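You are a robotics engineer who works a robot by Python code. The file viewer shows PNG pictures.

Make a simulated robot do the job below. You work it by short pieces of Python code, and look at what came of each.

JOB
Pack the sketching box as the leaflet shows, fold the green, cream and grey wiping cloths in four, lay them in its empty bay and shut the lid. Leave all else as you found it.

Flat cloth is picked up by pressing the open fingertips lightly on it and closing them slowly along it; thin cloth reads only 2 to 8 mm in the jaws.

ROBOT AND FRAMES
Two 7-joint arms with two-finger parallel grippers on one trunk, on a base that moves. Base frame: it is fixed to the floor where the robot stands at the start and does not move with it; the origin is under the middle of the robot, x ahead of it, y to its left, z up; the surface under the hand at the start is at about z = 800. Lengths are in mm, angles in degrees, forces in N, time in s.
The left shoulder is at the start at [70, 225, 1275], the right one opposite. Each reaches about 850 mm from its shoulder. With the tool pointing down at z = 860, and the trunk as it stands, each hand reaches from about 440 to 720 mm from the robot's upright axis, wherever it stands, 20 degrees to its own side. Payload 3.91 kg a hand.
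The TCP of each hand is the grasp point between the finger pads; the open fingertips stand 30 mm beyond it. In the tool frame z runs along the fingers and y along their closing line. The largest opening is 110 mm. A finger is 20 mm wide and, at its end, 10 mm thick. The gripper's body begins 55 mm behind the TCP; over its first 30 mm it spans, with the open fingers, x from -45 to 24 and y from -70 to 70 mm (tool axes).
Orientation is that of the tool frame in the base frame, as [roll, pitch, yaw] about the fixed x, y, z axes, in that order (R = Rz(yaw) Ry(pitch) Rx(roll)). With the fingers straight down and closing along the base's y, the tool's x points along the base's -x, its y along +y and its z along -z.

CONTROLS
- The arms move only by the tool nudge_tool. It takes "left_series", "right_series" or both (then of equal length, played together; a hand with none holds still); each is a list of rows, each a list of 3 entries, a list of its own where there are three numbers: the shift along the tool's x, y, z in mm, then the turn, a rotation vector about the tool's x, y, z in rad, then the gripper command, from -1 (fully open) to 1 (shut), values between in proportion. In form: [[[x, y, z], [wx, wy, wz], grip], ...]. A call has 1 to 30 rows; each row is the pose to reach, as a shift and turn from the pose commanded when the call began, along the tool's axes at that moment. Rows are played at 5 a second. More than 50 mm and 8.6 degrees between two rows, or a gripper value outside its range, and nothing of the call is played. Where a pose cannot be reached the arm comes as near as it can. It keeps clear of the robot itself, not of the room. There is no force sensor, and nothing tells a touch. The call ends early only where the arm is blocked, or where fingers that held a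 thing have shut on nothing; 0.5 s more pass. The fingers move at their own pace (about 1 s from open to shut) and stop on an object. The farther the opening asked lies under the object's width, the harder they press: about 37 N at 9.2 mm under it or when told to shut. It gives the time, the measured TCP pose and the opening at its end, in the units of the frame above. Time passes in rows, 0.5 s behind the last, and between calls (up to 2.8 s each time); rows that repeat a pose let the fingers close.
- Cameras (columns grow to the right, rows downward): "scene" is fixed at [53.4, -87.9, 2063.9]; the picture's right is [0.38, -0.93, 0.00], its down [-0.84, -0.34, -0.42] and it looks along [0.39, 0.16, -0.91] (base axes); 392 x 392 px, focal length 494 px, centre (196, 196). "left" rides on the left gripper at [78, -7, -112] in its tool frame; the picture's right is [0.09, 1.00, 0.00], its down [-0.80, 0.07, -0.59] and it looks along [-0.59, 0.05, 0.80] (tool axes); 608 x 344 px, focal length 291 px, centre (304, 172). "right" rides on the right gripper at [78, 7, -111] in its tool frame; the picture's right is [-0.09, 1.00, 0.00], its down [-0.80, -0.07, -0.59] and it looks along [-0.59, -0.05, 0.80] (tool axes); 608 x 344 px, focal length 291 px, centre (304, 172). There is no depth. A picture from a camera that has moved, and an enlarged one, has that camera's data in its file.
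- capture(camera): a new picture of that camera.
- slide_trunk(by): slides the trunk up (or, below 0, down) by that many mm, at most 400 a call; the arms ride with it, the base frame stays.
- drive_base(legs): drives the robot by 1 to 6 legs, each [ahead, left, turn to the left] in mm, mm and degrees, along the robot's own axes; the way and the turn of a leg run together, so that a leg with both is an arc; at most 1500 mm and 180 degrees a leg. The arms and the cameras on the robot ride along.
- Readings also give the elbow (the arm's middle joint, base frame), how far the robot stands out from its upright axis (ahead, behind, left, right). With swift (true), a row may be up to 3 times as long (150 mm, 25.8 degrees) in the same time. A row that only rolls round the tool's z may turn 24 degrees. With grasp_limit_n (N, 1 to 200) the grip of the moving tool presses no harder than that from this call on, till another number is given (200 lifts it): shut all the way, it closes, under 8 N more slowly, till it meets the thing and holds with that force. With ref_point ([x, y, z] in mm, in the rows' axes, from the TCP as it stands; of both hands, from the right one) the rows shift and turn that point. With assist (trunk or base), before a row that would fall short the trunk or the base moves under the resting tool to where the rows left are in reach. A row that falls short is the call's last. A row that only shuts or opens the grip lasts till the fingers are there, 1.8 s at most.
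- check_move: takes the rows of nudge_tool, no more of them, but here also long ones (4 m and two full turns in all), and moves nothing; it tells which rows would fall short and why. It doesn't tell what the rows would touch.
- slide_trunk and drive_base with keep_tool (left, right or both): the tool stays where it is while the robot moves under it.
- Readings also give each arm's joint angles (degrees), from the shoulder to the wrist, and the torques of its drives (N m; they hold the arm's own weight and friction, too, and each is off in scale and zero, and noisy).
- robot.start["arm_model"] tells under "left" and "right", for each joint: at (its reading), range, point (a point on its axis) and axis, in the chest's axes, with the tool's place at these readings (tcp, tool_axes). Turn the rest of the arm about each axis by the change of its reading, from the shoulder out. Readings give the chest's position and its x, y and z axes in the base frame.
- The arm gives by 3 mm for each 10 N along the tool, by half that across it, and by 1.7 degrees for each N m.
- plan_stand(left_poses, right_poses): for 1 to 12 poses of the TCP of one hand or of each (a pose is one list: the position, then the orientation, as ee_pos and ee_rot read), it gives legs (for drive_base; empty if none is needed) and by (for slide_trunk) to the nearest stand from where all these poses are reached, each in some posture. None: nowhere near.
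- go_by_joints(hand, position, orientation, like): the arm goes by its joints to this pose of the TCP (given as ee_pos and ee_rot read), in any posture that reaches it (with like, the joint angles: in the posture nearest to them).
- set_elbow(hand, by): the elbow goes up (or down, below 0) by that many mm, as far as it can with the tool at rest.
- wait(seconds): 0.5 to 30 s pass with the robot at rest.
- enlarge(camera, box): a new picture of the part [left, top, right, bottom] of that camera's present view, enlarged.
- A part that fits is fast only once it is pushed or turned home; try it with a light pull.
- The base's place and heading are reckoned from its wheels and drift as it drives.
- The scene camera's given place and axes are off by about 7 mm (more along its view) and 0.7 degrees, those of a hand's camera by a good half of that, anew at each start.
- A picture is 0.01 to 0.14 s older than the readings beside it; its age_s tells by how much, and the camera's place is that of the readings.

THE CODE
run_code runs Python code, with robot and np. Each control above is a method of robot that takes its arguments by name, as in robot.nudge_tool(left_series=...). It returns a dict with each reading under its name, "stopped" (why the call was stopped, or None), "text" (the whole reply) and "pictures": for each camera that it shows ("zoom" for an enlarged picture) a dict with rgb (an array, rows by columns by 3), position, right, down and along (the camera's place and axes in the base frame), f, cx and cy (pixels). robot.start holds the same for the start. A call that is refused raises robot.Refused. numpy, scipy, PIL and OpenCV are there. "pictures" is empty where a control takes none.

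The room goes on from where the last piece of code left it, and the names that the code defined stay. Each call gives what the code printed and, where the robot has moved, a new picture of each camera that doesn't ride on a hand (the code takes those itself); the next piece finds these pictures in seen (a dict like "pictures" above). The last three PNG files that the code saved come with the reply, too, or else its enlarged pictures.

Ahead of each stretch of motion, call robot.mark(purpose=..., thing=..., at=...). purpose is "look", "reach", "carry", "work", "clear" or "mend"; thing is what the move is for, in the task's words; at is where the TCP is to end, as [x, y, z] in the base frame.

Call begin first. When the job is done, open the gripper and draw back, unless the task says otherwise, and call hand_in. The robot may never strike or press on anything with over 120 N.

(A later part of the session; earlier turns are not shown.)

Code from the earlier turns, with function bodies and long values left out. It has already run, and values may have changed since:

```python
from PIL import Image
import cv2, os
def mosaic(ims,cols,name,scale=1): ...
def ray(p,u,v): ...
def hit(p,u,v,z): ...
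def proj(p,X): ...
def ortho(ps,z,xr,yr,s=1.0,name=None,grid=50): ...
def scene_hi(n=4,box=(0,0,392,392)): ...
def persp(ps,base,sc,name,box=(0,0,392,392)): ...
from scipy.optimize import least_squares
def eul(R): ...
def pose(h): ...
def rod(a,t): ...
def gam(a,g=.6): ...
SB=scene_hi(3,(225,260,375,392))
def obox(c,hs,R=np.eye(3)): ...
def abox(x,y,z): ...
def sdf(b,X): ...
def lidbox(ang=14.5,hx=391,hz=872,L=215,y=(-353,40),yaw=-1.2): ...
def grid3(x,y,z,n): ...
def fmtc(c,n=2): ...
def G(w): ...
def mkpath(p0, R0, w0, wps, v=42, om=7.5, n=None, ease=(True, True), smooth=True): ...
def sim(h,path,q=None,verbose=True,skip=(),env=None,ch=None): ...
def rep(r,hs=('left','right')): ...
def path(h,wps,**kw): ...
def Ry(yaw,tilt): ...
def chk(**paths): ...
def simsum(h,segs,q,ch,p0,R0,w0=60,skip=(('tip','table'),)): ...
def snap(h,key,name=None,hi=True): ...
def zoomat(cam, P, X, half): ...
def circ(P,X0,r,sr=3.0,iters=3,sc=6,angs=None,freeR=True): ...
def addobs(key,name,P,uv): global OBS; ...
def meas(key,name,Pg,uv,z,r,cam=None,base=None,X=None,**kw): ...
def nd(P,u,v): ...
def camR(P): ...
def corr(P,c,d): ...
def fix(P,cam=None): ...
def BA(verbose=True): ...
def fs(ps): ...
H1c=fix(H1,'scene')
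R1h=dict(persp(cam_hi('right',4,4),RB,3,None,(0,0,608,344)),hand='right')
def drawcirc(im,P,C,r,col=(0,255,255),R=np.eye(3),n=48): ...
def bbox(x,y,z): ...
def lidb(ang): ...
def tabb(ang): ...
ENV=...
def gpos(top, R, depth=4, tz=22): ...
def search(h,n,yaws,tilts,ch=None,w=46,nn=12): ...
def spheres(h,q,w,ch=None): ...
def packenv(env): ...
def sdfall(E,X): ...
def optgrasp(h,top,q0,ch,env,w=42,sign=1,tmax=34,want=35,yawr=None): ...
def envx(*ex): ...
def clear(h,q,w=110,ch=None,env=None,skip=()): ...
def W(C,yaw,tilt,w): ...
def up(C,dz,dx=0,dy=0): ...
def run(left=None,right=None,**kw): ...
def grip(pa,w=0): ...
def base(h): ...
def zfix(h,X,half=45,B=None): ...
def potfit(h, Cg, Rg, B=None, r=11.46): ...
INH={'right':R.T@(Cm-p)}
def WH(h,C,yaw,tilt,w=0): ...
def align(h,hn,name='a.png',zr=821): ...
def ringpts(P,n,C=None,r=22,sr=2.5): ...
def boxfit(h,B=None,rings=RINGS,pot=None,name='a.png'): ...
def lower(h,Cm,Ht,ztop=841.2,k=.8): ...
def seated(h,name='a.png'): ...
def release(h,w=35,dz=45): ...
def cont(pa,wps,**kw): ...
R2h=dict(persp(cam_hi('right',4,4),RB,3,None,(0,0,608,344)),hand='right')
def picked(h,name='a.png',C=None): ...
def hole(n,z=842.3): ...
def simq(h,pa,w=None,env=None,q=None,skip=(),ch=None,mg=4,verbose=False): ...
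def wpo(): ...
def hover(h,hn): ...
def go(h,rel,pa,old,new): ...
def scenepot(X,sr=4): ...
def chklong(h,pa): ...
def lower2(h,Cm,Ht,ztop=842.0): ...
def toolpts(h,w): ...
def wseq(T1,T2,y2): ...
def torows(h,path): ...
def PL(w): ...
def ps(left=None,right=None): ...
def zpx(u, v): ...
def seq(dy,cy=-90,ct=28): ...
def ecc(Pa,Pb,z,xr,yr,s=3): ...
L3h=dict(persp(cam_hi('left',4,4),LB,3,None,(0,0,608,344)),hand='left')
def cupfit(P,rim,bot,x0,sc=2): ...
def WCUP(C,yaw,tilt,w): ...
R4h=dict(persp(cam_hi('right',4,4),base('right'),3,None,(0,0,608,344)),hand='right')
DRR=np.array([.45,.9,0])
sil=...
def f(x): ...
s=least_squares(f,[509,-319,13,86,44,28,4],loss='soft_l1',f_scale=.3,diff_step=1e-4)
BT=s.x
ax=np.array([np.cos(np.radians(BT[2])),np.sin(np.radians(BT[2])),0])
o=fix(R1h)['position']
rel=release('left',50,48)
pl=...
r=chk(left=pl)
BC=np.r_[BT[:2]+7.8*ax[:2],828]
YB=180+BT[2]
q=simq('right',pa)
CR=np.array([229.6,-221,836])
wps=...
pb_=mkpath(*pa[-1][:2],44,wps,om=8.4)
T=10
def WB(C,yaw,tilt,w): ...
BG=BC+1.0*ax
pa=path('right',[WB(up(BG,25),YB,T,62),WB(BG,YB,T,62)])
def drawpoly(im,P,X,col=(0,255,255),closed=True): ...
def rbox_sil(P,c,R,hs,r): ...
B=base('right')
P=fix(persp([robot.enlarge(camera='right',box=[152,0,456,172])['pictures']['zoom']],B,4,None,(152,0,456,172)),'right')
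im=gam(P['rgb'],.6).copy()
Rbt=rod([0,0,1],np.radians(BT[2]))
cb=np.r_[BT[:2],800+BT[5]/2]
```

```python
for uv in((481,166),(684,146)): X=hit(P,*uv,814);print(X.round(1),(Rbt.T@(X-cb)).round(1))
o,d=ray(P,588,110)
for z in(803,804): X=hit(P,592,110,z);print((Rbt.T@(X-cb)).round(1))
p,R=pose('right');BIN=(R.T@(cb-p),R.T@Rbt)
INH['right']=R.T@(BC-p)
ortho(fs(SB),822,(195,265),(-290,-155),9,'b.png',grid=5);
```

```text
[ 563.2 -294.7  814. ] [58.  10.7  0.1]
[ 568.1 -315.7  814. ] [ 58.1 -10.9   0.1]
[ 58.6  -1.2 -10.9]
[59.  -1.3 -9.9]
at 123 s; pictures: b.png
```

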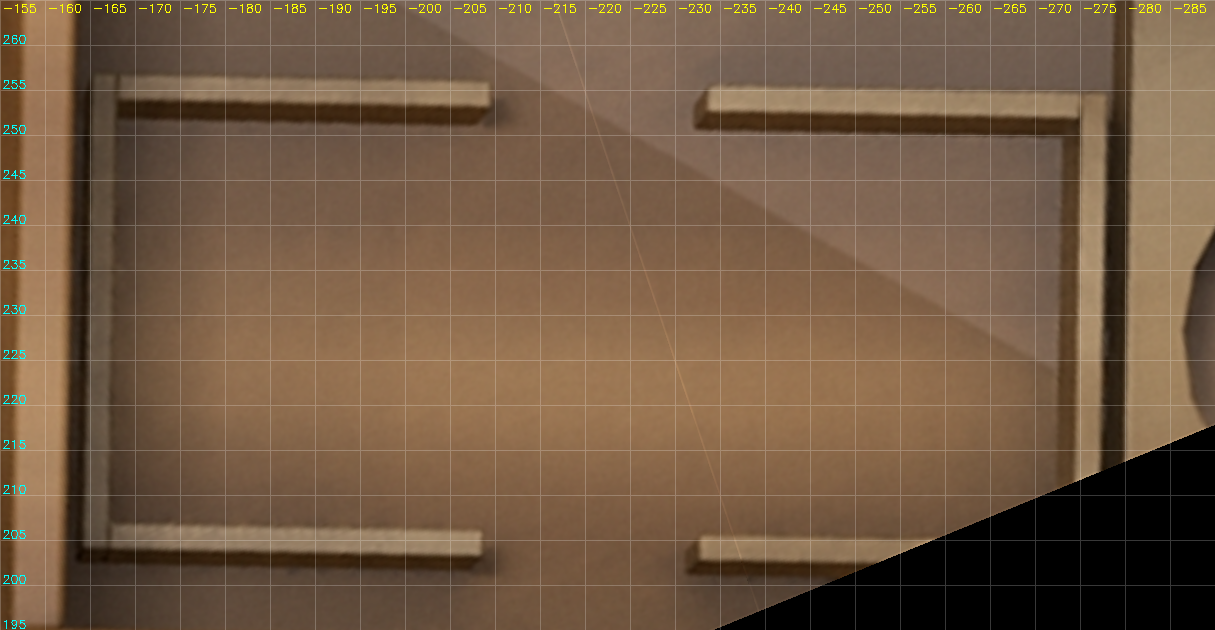

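```python
BC=np.r_[BT[:2]+7.1*ax[:2],828];INH['right']=R.T@(BC-p);dyaw=(eul(R)[2]+180)-YB;print(INH['right'],dyaw)
CR=np.array([229.6,-221.0,836.3]);YP=88.95+dyaw
wps=[WH('right',c,y,t) for c,y,t in((up(BC,50,3,-12),YB-3,T),([505,-425,905],165,T),([410,-460,920],125,9),([300,-390,920],98,8),(up(CR,78,10,-34),90,8),(up(CR,23),YP,10.1))]
pa=path('right',wps,om=8.4);simq('right',pa,44);r=chk(right=pa);assert 'every row' in r['text']
robot.mark(purpose='carry',thing='bottle',at=WH('right',CR,YP,T)[0].round().tolist())
run(right=pa)
def cradleview():
    p,R=pose('right');B=base('right');P=fix(persp([robot.enlarge(camera='right',box=[152,0,456,172])['pictures']['zoom']],B,4,None,(152,0,456,172)),'right')
    im=gam(P['rgb'],.55).copy();cb2=p+R@BIN[0];Rb2=R@BIN[1]
    cv2.polylines(im,[rbox_sil(P,cb2,Rb2,BT[3:6]/2,BT[6])],True,(0,255,255),1,cv2.LINE_AA,4)
    Rc_=rod([0,0,1],np.radians(-1.05))
    for a,b in((23.5,53.5),(26.5,56.5)): drawpoly(im,P,[np.r_[CR[:2],822]+Rc_@[i*a,j*b,0] for i,j in((1,1),(1,-1),(-1,-1),(-1,1))],(255,255,0))
    Image.fromarray(im).save('a.png');print('held centre',(p+R@INH['right']).round(2),'axis',np.degrees(np.arctan2(Rb2[1,0],Rb2[0,0])).round(2),Rb2[2].round(3));return P
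P=cradleview()
```

```text
[-3.14029602  0.42890289 17.62381654] -0.09009731120070796
right 19 rows q [  63   57 -111  131  -52  -35   62] elb [ 229. -553. 1231.] err0.1 lim5@15 j4 | fing-fw:4@18 tip-fw:9@18 tip-dx:9@18 fing-dx:24@18 w6-lid:29@0 tip-ins:30@18 tip-in_o:30@18
['every row is in reach']
t 127.4 stopped None
right [229.5, -226.1, 875.8] [179.8, 10.1, -91.0] w 44.6 q [  65   55 -113  131  -52  -35   64] elb [236.0, -550.0, 1232.0] err [-0.4  1.1 -0.3]
held centre [ 229.12 -219.91  859.  ] axis -90.87 [-0.    -0.003  1.   ]
at 127 s; pictures: scene, a.png
```

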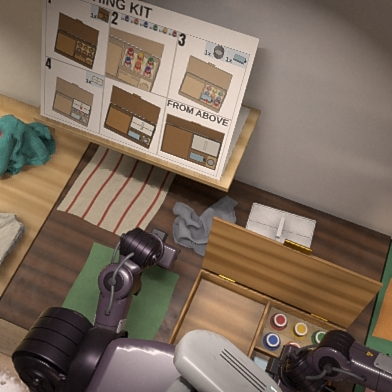

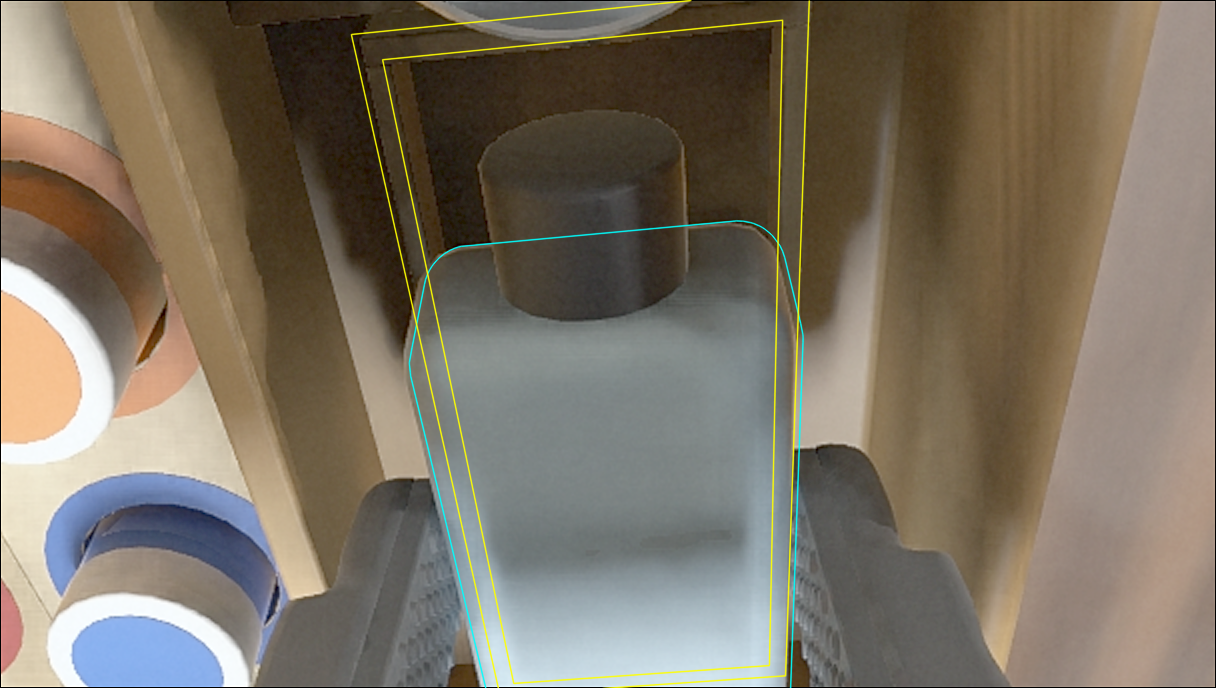

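```python
RO=boxfit('right',rings=['ho','hb'],name=None)
B=base('right');Z1=fix(robot.enlarge(camera='right',box=[225,0,365,79])['pictures']['zoom'],'right');mosaic([gam(Z1['rgb'],.45)],1,'a.png',2)
Z2=fix(robot.enlarge(camera='right',box=[230,140,380,225])['pictures']['zoom'],'right');mosaic([gam(Z2['rgb'],.6)],1,'b.png',2)
```

```text
box offset [-0.47  1.26 -0.06 -0.03] {'ho': 54, 'hb': 52} res 0.05
at 127 s; pictures: a.png, b.png
```

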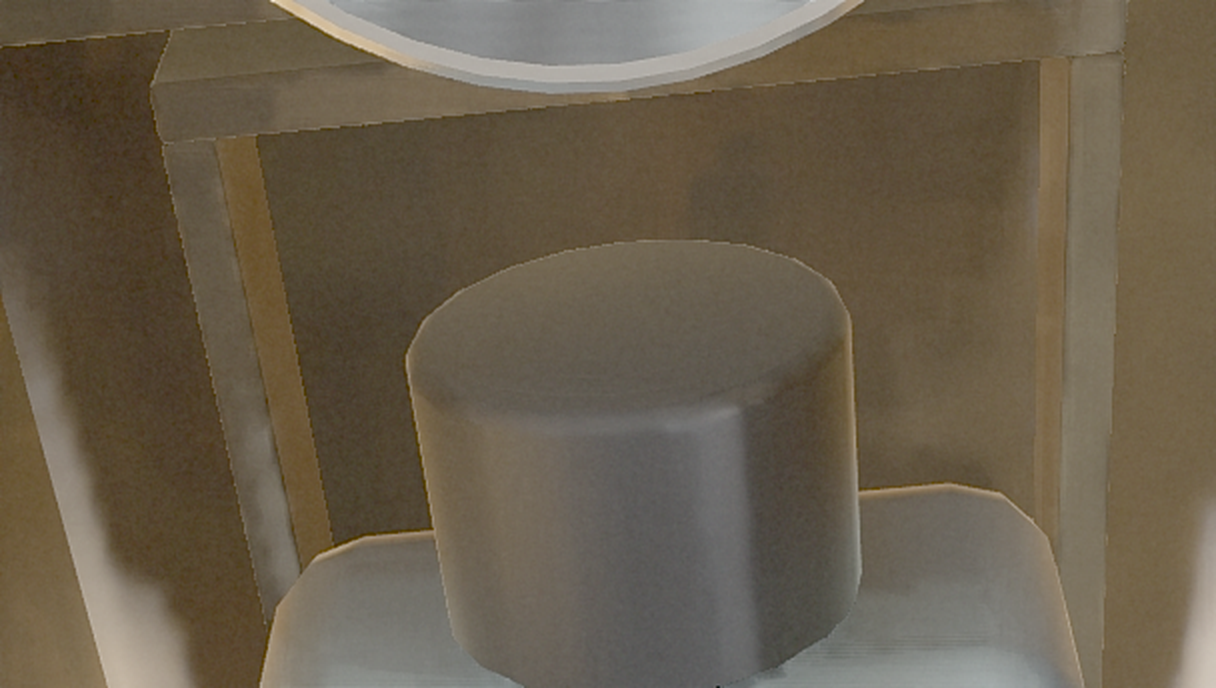

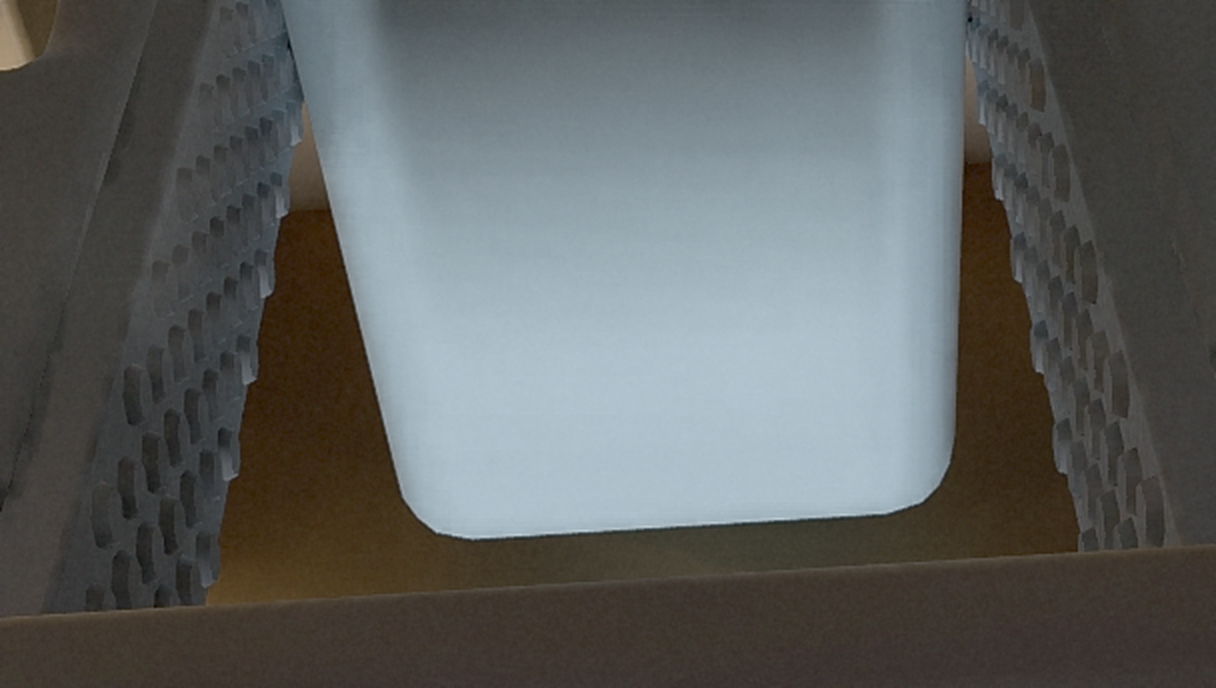

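```python
Cm=np.array([229.6,-219.9,859.]);lower2('right',Cm,np.array([228.95,-219.9,821]),835.8)
CR=np.array([228.95,-219.9,836]);P=cradleview()
```

```text
t 128.9 stopped None
right [230.3, -226.5, 869.3] [179.8, 10.1, -91.0] w 44.6 q [  64   55 -113  130  -51  -35   62] elb [235.0, -550.0, 1229.0] err [ 0.8  0.7 -0.8]
left over [-1.45  0.4 ]
t 130.0 stopped None
right [228.4, -226.2, 857.3] [179.9, 10.3, -91.0] w 44.9 q [  62   55 -113  128  -48  -36   60] elb [234.0, -549.0, 1224.0] err [0.1 0.7 4.4]
held centre [ 228.05 -219.95  840.52] axis -90.89 [-0.003 -0.002  1.   ]
at 130 s; pictures: scene, a.png
```

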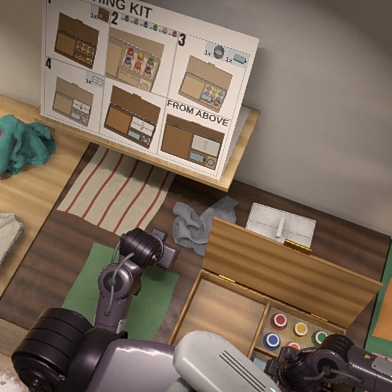

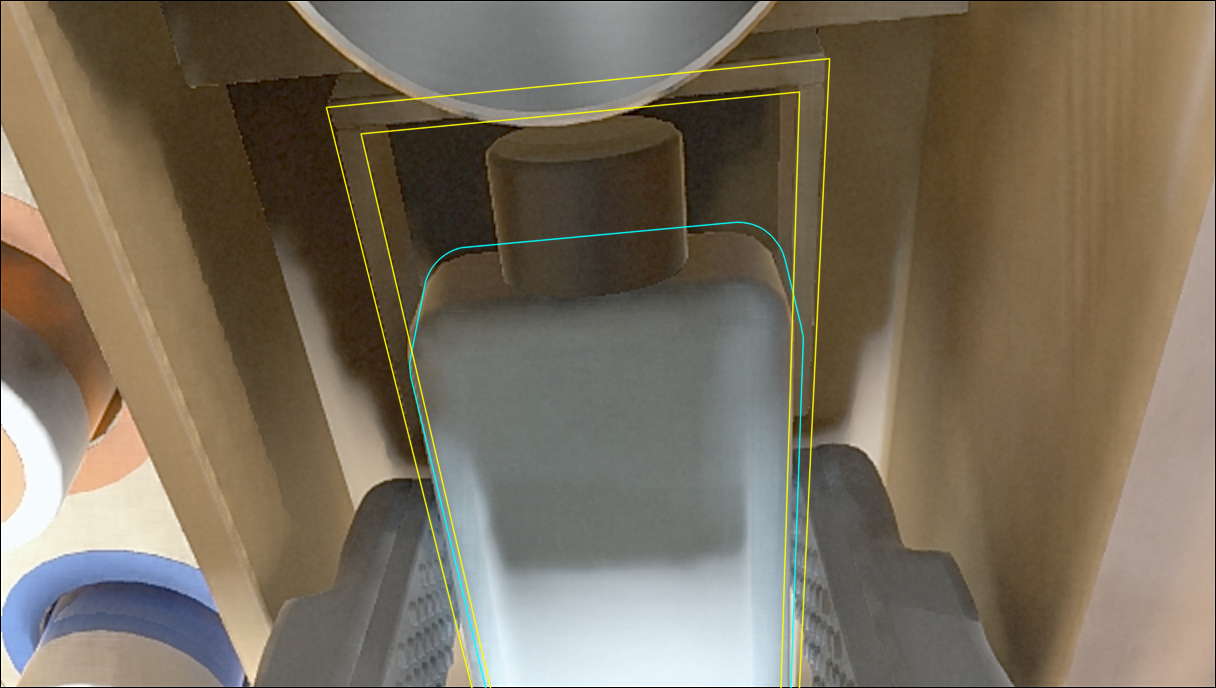

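```python
Z1b=fix(robot.enlarge(camera='right',box=[225,10,365,89])['pictures']['zoom'],'right');mosaic([gam(Z1b['rgb'],.45)],1,'a.png',2)
Z2b=fix(robot.enlarge(camera='right',box=[230,140,380,225])['pictures']['zoom'],'right');mosaic([gam(Z2b['rgb'],.6)],1,'b.png',2)
for z in(820,822): print(z,[hit(Z1,u/2,v/2,z).round(1) for u,v in((216,139),(1070,57))])
p,R=pose('right')
print('far end before',[hit(Z2,u/2,v/2,859-1.5).round(1) for u,v in((470,539),(890,514))],Z2['position'])
print('wall foot',[hit(Z2,u/2,v/2,808).round(1) for u,v in((300,211),(975,163))])
```

```text
820 [array([ 251.5, -273.7,  820. ]), array([ 204.6, -272.7,  820. ])]
822 [array([ 251.1, -274.3,  822. ]), array([ 204.8, -273.3,  822. ])]
far end before [array([ 247.1, -170.8,  857.5]), array([ 213.7, -170. ,  857.5])] [ 222.61031645 -320.8754921   970.79996229]
wall foot [array([ 266.7, -160.1,  808. ]), array([ 200.9, -158.9,  808. ])]
at 130 s; pictures: a.png, b.png
```

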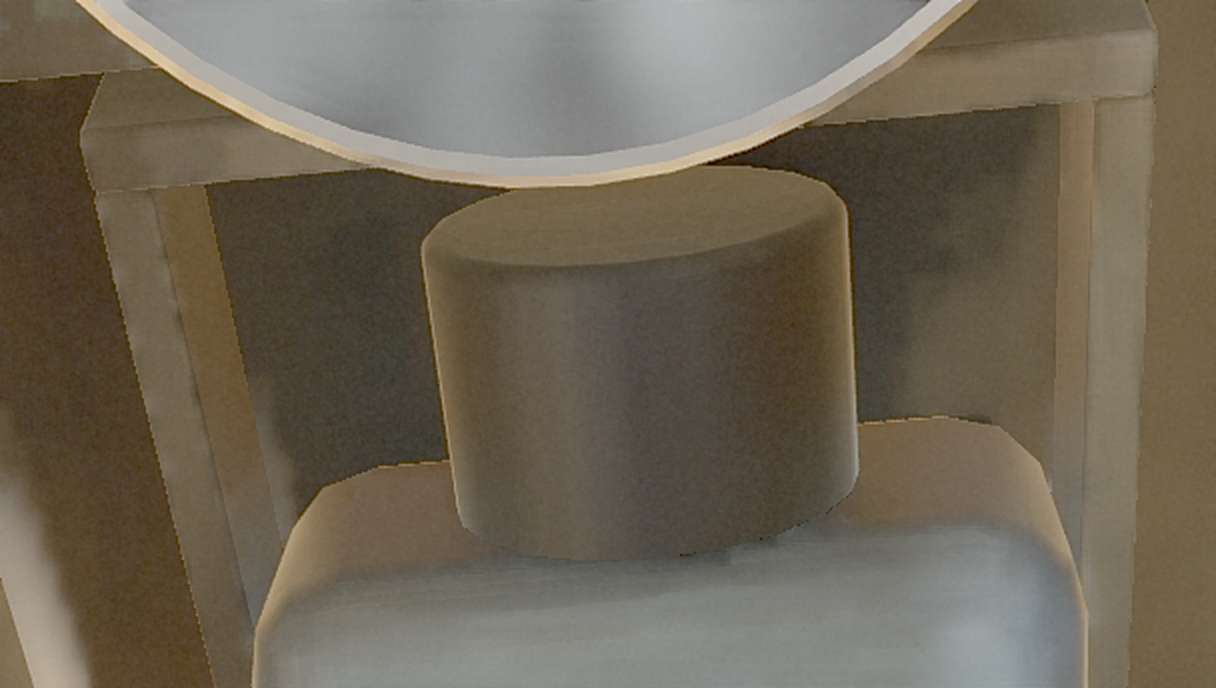

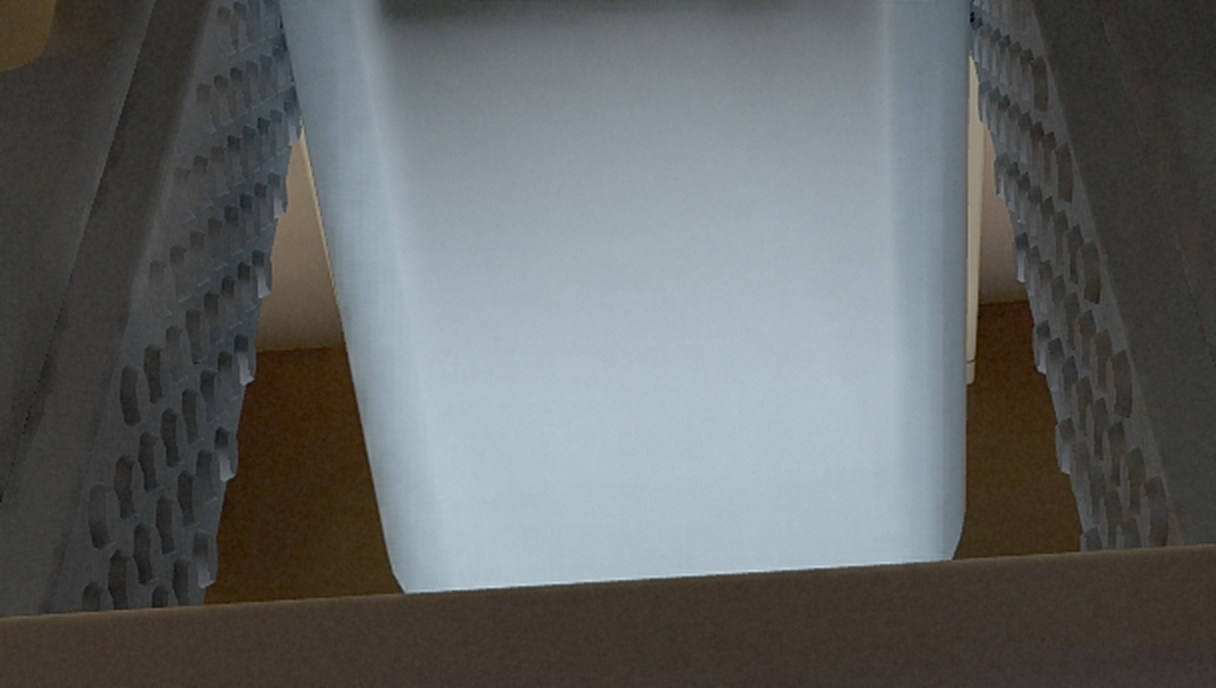

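```python
def fitbottle(obsB,obsC,c0,R0):
    def f(x):
        R=rod([0,0,1],np.radians(x[3]))@R0@rod([0,1,0],np.radians(x[4]));c=c0+x[:3]
        b=obox(c,np.array([44.9,22.25,14])-6,R);e=[]
        for P,u,v in obsB:
            o,d=ray(P,u/2,v/2);t0=(c-o)@d;t=np.linspace(t0-60,t0+60,2401);e.append(sdf(b,o+np.outer(t,d)).min()-6)
        for P,u,v in obsC:
            o,d=ray(P,u/2,v/2);t0=(c-o)@d;t=np.linspace(t0-70,t0+20,1801);Y=(o+np.outer(t,d)-c)@R
            dd=np.stack([np.hypot(Y[:,1],Y[:,2])-9.9,np.abs(Y[:,0]-50)-8],1);e.append((np.linalg.norm(np.maximum(dd,0),axis=1)+np.minimum(dd.max(1),0)).min()-1)
        return np.r_[e,x[3]*.3]
    s=least_squares(f,np.array([.1,.1,.1,.1,4.]),x_scale=1,diff_step=1e-2,loss='soft_l1',f_scale=.3);x=s.x
    R=rod([0,0,1],np.radians(x[3]))@R0@rod([0,1,0],np.radians(x[4]));print(x.round(2),s.fun.round(1));return c0+x[:3],R
p,R=pose('right')
c,Rn=fitbottle([(Z1b,420,463),(Z1b,900,420),(Z1b,300,522),(Z1b,255,650),(Z1b,1066,540),(Z1b,1086,660),(Z2b,300,130),(Z2b,345,340),(Z2b,390,560),(Z2b,968,120),(Z2b,966,500)],[(Z1b,424,260),(Z1b,455,490),(Z1b,848,225),(Z1b,858,450),(Z1b,720,166),(Z1b,470,200),(Z1b,810,180)],p+R@BIN[0],R@BIN[1])
for n,v in dict(farR=(-44.9,-22.25,-14),farL=(-44.9,22.25,-14),nearR=(44.9,-22.25,-14),nearL=(44.9,22.25,-14),cap=(59,0,0)).items(): print(n,(c+Rn@v).round(1))
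print('rails',[hit(Z1b,u/2,v/2,820).round(1) for u,v in((150,189),(1092,100))],[hit(Z2b,u/2,v/2,820).round(1) for u,v in((975,361),(974,381),(980,100),(300,135))])
```

```text
[ 0.75  1.35  2.09 -0.11  9.  ] [-0.   0.   0.  -0.1 -0.  -0.1  0.2 -0.  -0.1 -0.   0.1 -0.1 -0.   0.   0.  -0.   0.2 -0.1 -0. ]
farR [ 207.4 -164.5  822. ]
farL [ 251.9 -165.3  821.9]
nearR [ 205.9 -253.1  807.6]
nearL [ 250.4 -253.9  807.5]
cap [ 227.9 -269.7  819.1]
rails [array([ 251.7, -273.8,  820. ]), array([ 204.7, -272.9,  820. ])] [array([ 203.7, -165.4,  820. ]), array([ 203.7, -162.8,  820. ]), array([ 203.6, -196.1,  820. ]), array([ 255.8, -198.5,  820. ])]
at 130 s; pictures: none, as the robot has not moved
```

```python
pm,Rm=pose('right');piv=c+Rn@[44.9,0,-14];axs=Rn[:,1]
def mv(d,ang):
    Q=rod(axs,np.radians(-ang));return (piv+Q@(pm-piv)+d,Q@Rm,0)
pa=[mv([.2,-.9,.8],0),mv([.4,-3.0,.8],0),mv([.4,-3.3,.5],3),mv([.4,-3.8,.2],6.5),mv([.4,-4.0,-.5],9)]
for a in pa: print(a[0].round(1),eul(a[1]).round(1))
robot.mark(purpose='mend',thing='bottle',at=pa[-1][0].round().tolist())
BIN=(Rm.T@(c-pm),Rm.T@Rn);INH['right']=Rm.T@(c+Rn@[7.1,0,14]-pm)
run(right=pa);P=cradleview()
```

```text
[ 228.6 -227.1  858.1] [179.9  10.3 -91. ]
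[ 228.8 -229.2  858.1] [179.9  10.3 -91. ]
[ 228.8 -226.9  856.3] [179.9   7.3 -91. ]
[ 228.9 -224.5  854.1] [179.9   3.8 -91. ]
[ 228.9 -222.8  851.9] [179.9   1.3 -91. ]
t 131.3 stopped None
right [228.9, -222.0, 855.4] [179.9, 1.4, -91.0] w 44.9 q [  63   43 -113  125  -64  -39   78] elb [276.0, -505.0, 1208.0] err [-0.   0.8  3.5]
held centre [ 229.2  -219.04  838.7 ] axis -91.02 [-0.005 -0.002  1.   ]
at 131 s; pictures: scene, a.png
```

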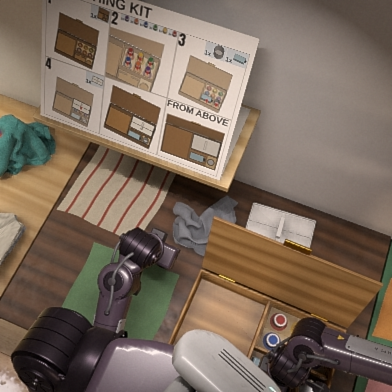

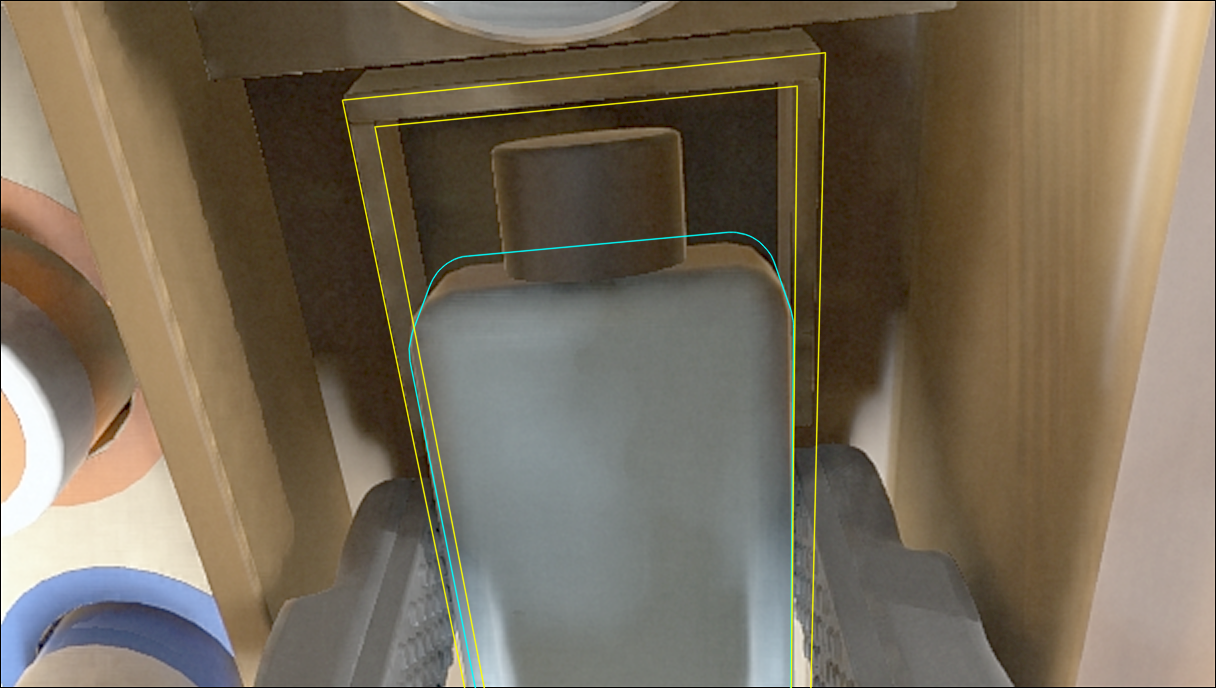

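```python
Z1c=fix(robot.enlarge(camera='right',box=[225,10,365,89])['pictures']['zoom'],'right');mosaic([gam(Z1c['rgb'],.45)],1,'a.png',2)
Z2c=fix(robot.enlarge(camera='right',box=[230,140,380,225])['pictures']['zoom'],'right');mosaic([gam(Z2c['rgb'],.6)],1,'b.png',2)
```

```text
at 131 s; pictures: a.png, b.png
```

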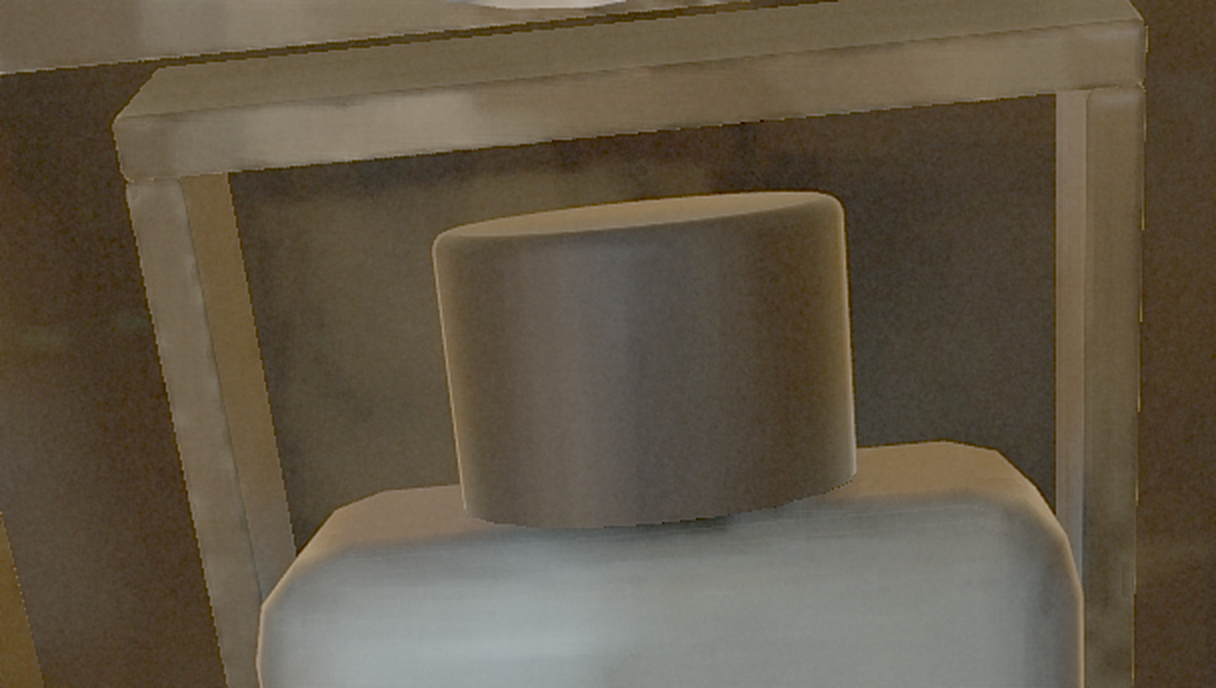

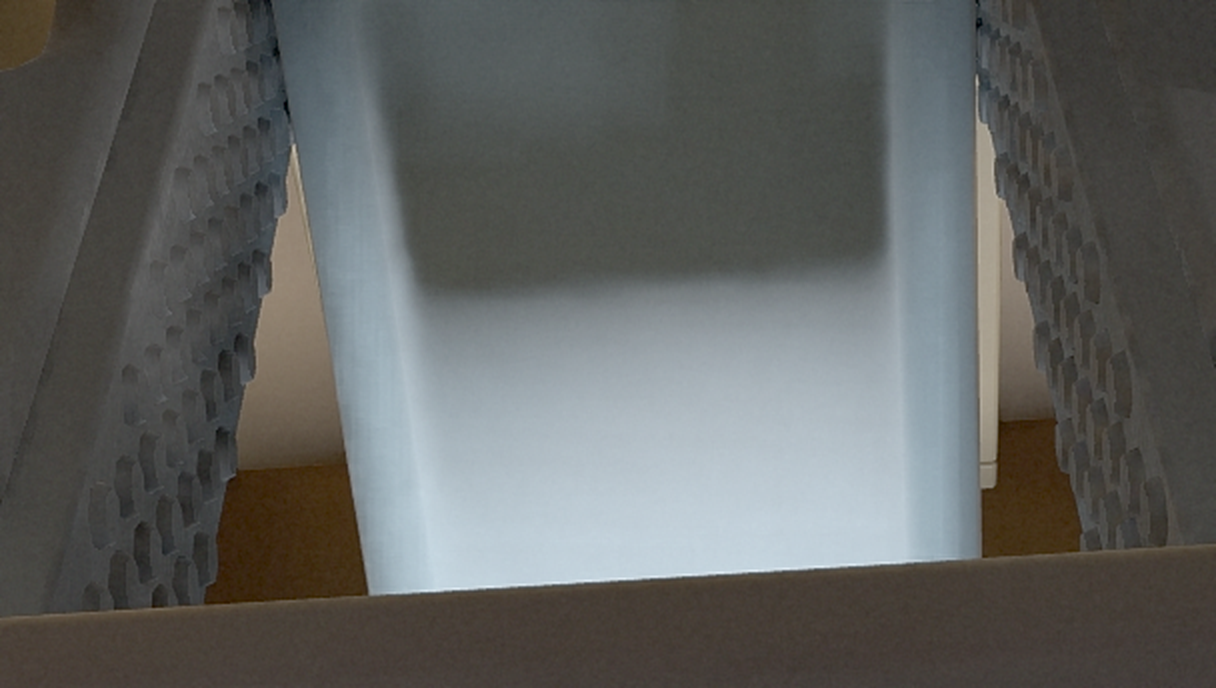

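```python
p,R=pose('right')
c,Rn=fitbottle([(Z1c,420,488),(Z1c,900,445),(Z1c,300,552),(Z1c,259,650),(Z1c,1066,535),(Z1c,1083,640),(Z2c,295,140),(Z2c,335,370),(Z2c,366,570),(Z2c,976,120),(Z2c,981,500)],[(Z1c,433,260),(Z1c,461,490),(Z1c,844,225),(Z1c,855,450),(Z1c,760,193),(Z1c,480,219),(Z1c,620,203)],p+R@BIN[0],R@BIN[1])
for n,v in dict(farR=(-44.9,-22.25,-14),farL=(-44.9,22.25,-14),nearR=(44.9,-22.25,-14),nearL=(44.9,22.25,-14),cap=(59,0,0)).items(): print(n,(c+Rn@v).round(1))
print('rails',[hit(Z1c,u/2,v/2,820).round(1) for u,v in((180,178),(1086,90))],[hit(Z2c,u/2,v/2,820).round(1) for u,v in((997,463),(996,487),(1001,230),(292,150))])
```

```text
[0.06 0.5  3.52 0.02 9.25] [ 0.   0.   0.1 -0.1  0.1  0.1  0.  -0.1  0.  -0.  -0.   0.1  0.1  0.  -0.  -0.1  0.1 -0.1  0. ]
farR [ 207.9 -164.4  821.9]
farL [ 252.4 -165.2  821.9]
nearR [ 206.4 -252.9  807. ]
nearL [ 250.8 -253.7  807. ]
cap [ 228.3 -269.5  818.5]
rails [array([ 251.7, -273.9,  820. ]), array([ 204.7, -273.1,  820. ])] [array([ 203.8, -165.7,  820. ]), array([ 203.9, -163. ,  820. ]), array([ 203.4, -190. ,  820. ]), array([ 255.8, -203. ,  820. ])]
at 131 s; pictures: none, as the robot has not moved
```

```python
pm,Rm=pose('right');BIN=(Rm.T@(c-pm),Rm.T@Rn);INH['right']=Rm.T@(c+Rn@[7.1,0,14]-pm)
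run(right=[(pm+[0,-.4,1.5],Rm,0),(pm+[0,-1.2,3],Rm,0),(pm+[0,-3.3,3],Rm,0)])
p,R=pose('right');print((p-pm).round(1));P=cradleview()
c,Rn=p+R@BIN[0],R@BIN[1]
for n,v in dict(farR=(-44.9,-22.25,-14),farL=(-44.9,22.25,-14),nearR=(44.9,-22.25,-14),cap=(59,0,0)).items(): print(n,(c+Rn@v).round(1))
```

```text
t 132.9 stopped None
right [229.6, -223.6, 858.2] [180.0, 1.6, -91.1] w 44.6 q [  64   43 -112  126  -64  -39   78] elb [274.0, -507.0, 1210.0] err [ 0.7  1.7 -0.2]
[ 0.7 -1.6  2.8]
held centre [ 229.96 -222.25  843.69] axis -91.1 [-0.169  0.     0.986]
farR [ 208.8 -165.8  824.9]
farL [ 253.3 -166.7  824.9]
nearR [ 207.1 -254.3  809.7]
cap [ 229.  -271.   821.1]
at 133 s; pictures: scene, a.png
```

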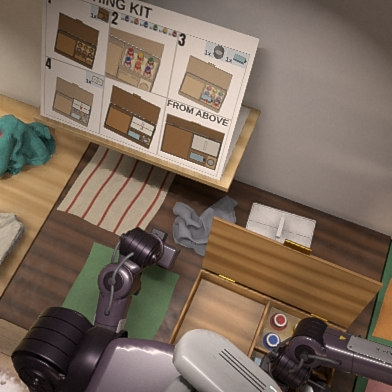

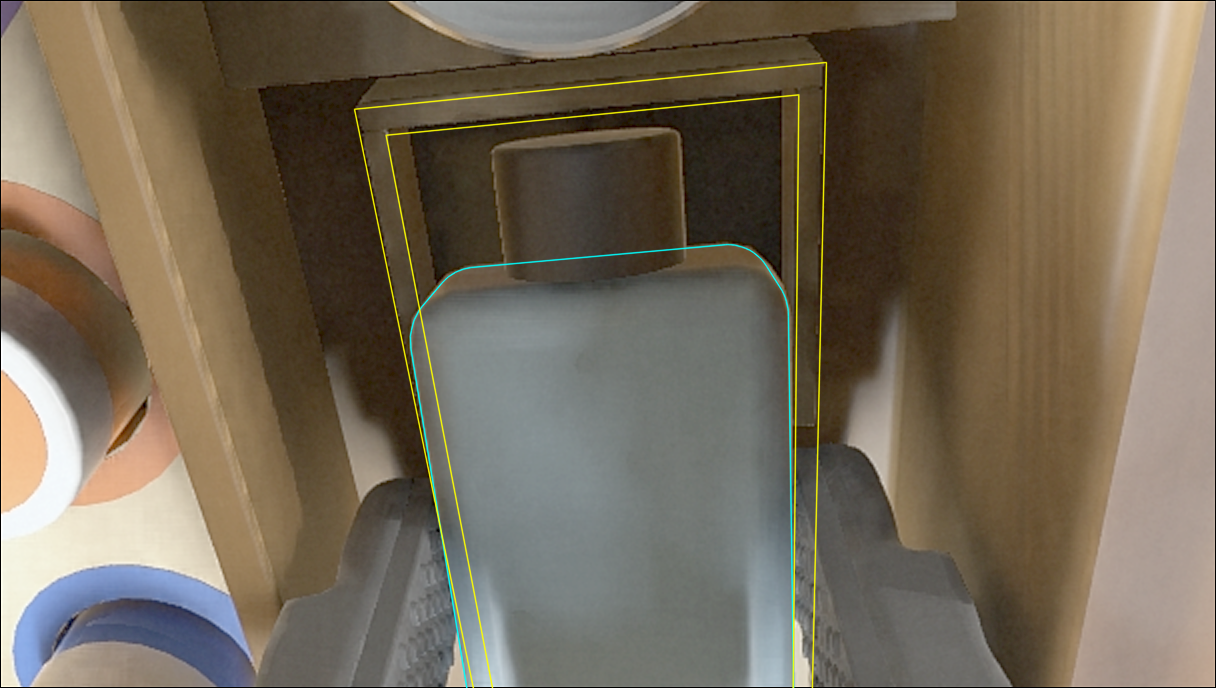

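```python
pm,Rm=pose('right');pit=np.degrees(np.arcsin(-Rn[2,0]));capc=c+Rn@[59,0,0];axs=Rn[:,1];print(pit)
def mv2(capt,ang):
    Q=rod(axs,np.radians(-ang));return (np.array(capt)+Q@(pm-capc),Q@Rm,0)
pa=[mv2([228.0,-273.9,821.3],0),mv2([228.0,-274.2,821.5],2.5),mv2([228.0,-274.0,822],5.5)]
simq('right',pa);r=chk(right=pa+[mv2([228.0,-273.5,821.6],pit)])
assert 'every row' in r['text']
run(right=pa)
def corners():
    p,R=pose('right');c,Rn=p+R@BIN[0],R@BIN[1]
    print({n:(c+Rn@v).round(1).tolist() for n,v in dict(farR=(-44.9,-22.25,-14),farL=(-44.9,22.25,-14),nearR=(44.9,-22.25,-14),cap=(59,0,0)).items()})
corners();P=cradleview()
```

```text
9.746745724193055
right 3 rows q [  64   37 -112  123  -72  -38   86] elb [ 292. -478. 1202.] err0.1 lim12@2 j5 | tip-table:24@2 fing-fw:24@0 fing-dx:27@2 tip-fw:30@0 tip-dx:32@2 body-fw:37@2 tip-ins:41@2
['every row is in reach']
t 134.0 stopped None
right [229.0, -221.6, 853.9] [-180.0, -4.1, -91.0] w 44.6 q [  63   36 -112  123  -73  -39   88] elb [294.0, -475.0, 1198.0] err [ 0.4  1.6 -0.5]
{'farR': [208.0, -167.5, 815.1], 'farL': [252.5, -168.2, 815.1], 'nearR': [206.5, -257.0, 808.7], 'cap': [228.4, -272.5, 821.7]}
held centre [ 229.33 -221.69  839.33] axis -91.0 [-0.071  0.     0.998]
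at 134 s; pictures: scene, a.png
```

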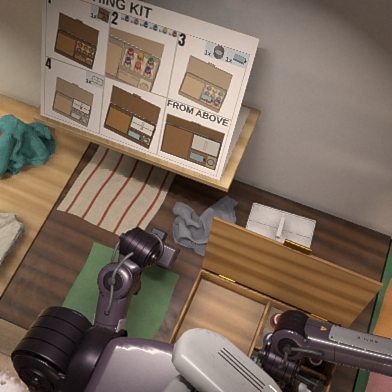

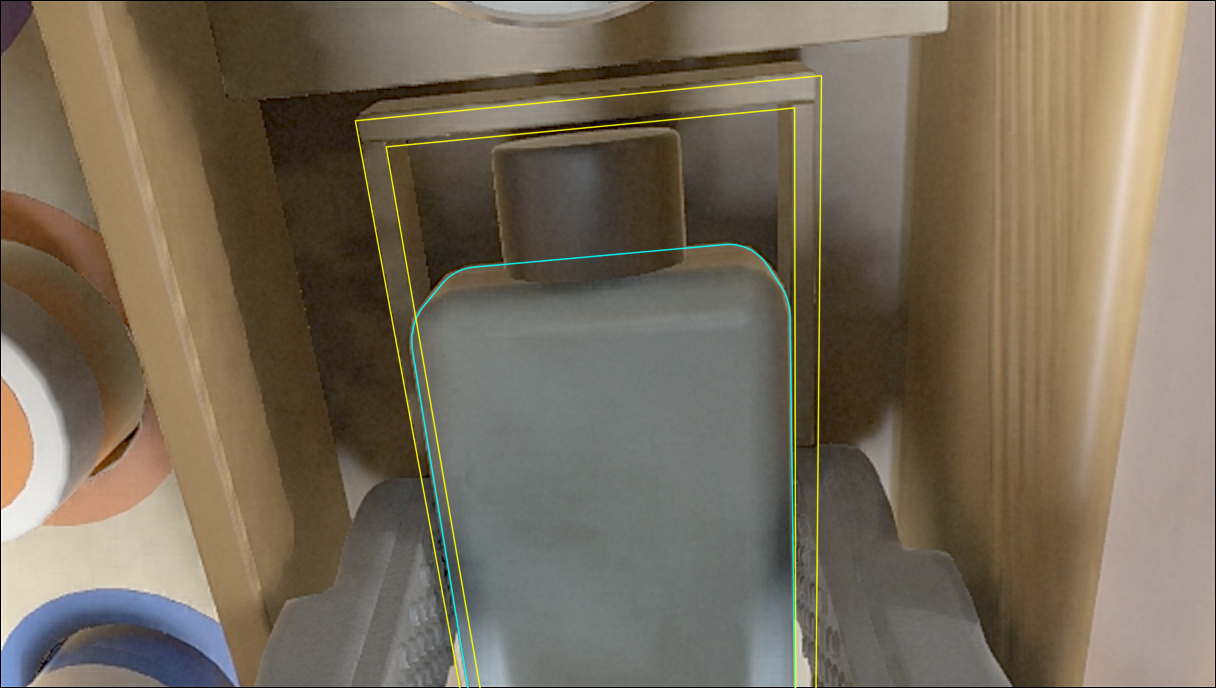

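```python
pa=[mv2([228.1,-273.6,821.6],7.5),mv2([228.1,-273.2,820.6],8.5)]
run(right=pa);corners();P=cradleview()
SP=scene_hi(2,(235,190,330,262))
ortho(fs(SP),808,(545,675),(-225,-25),5,'b.png',grid=10);ortho(fix(L3h,'left'),808,(545,675),(-225,-25),5,'c.png',grid=10);
```

```text
t 134.9 stopped None
right [229.6, -218.9, 850.5] [180.0, -7.2, -91.1] w 44.6 q [  66   30 -116  120  -75  -36   94] elb [314.0, -448.0, 1203.0] err [0.8 1.9 0.2]
{'farR': [208.7, -166.9, 808.8], 'farL': [253.2, -167.8, 808.8], 'nearR': [207.0, -256.7, 807.3], 'cap': [228.9, -271.4, 821.1]}
held centre [ 229.91 -219.78  835.95] axis -91.1 [-0.017  0.     1.   ]
at 135 s; pictures: scene, a.png, b.png, c.png
```

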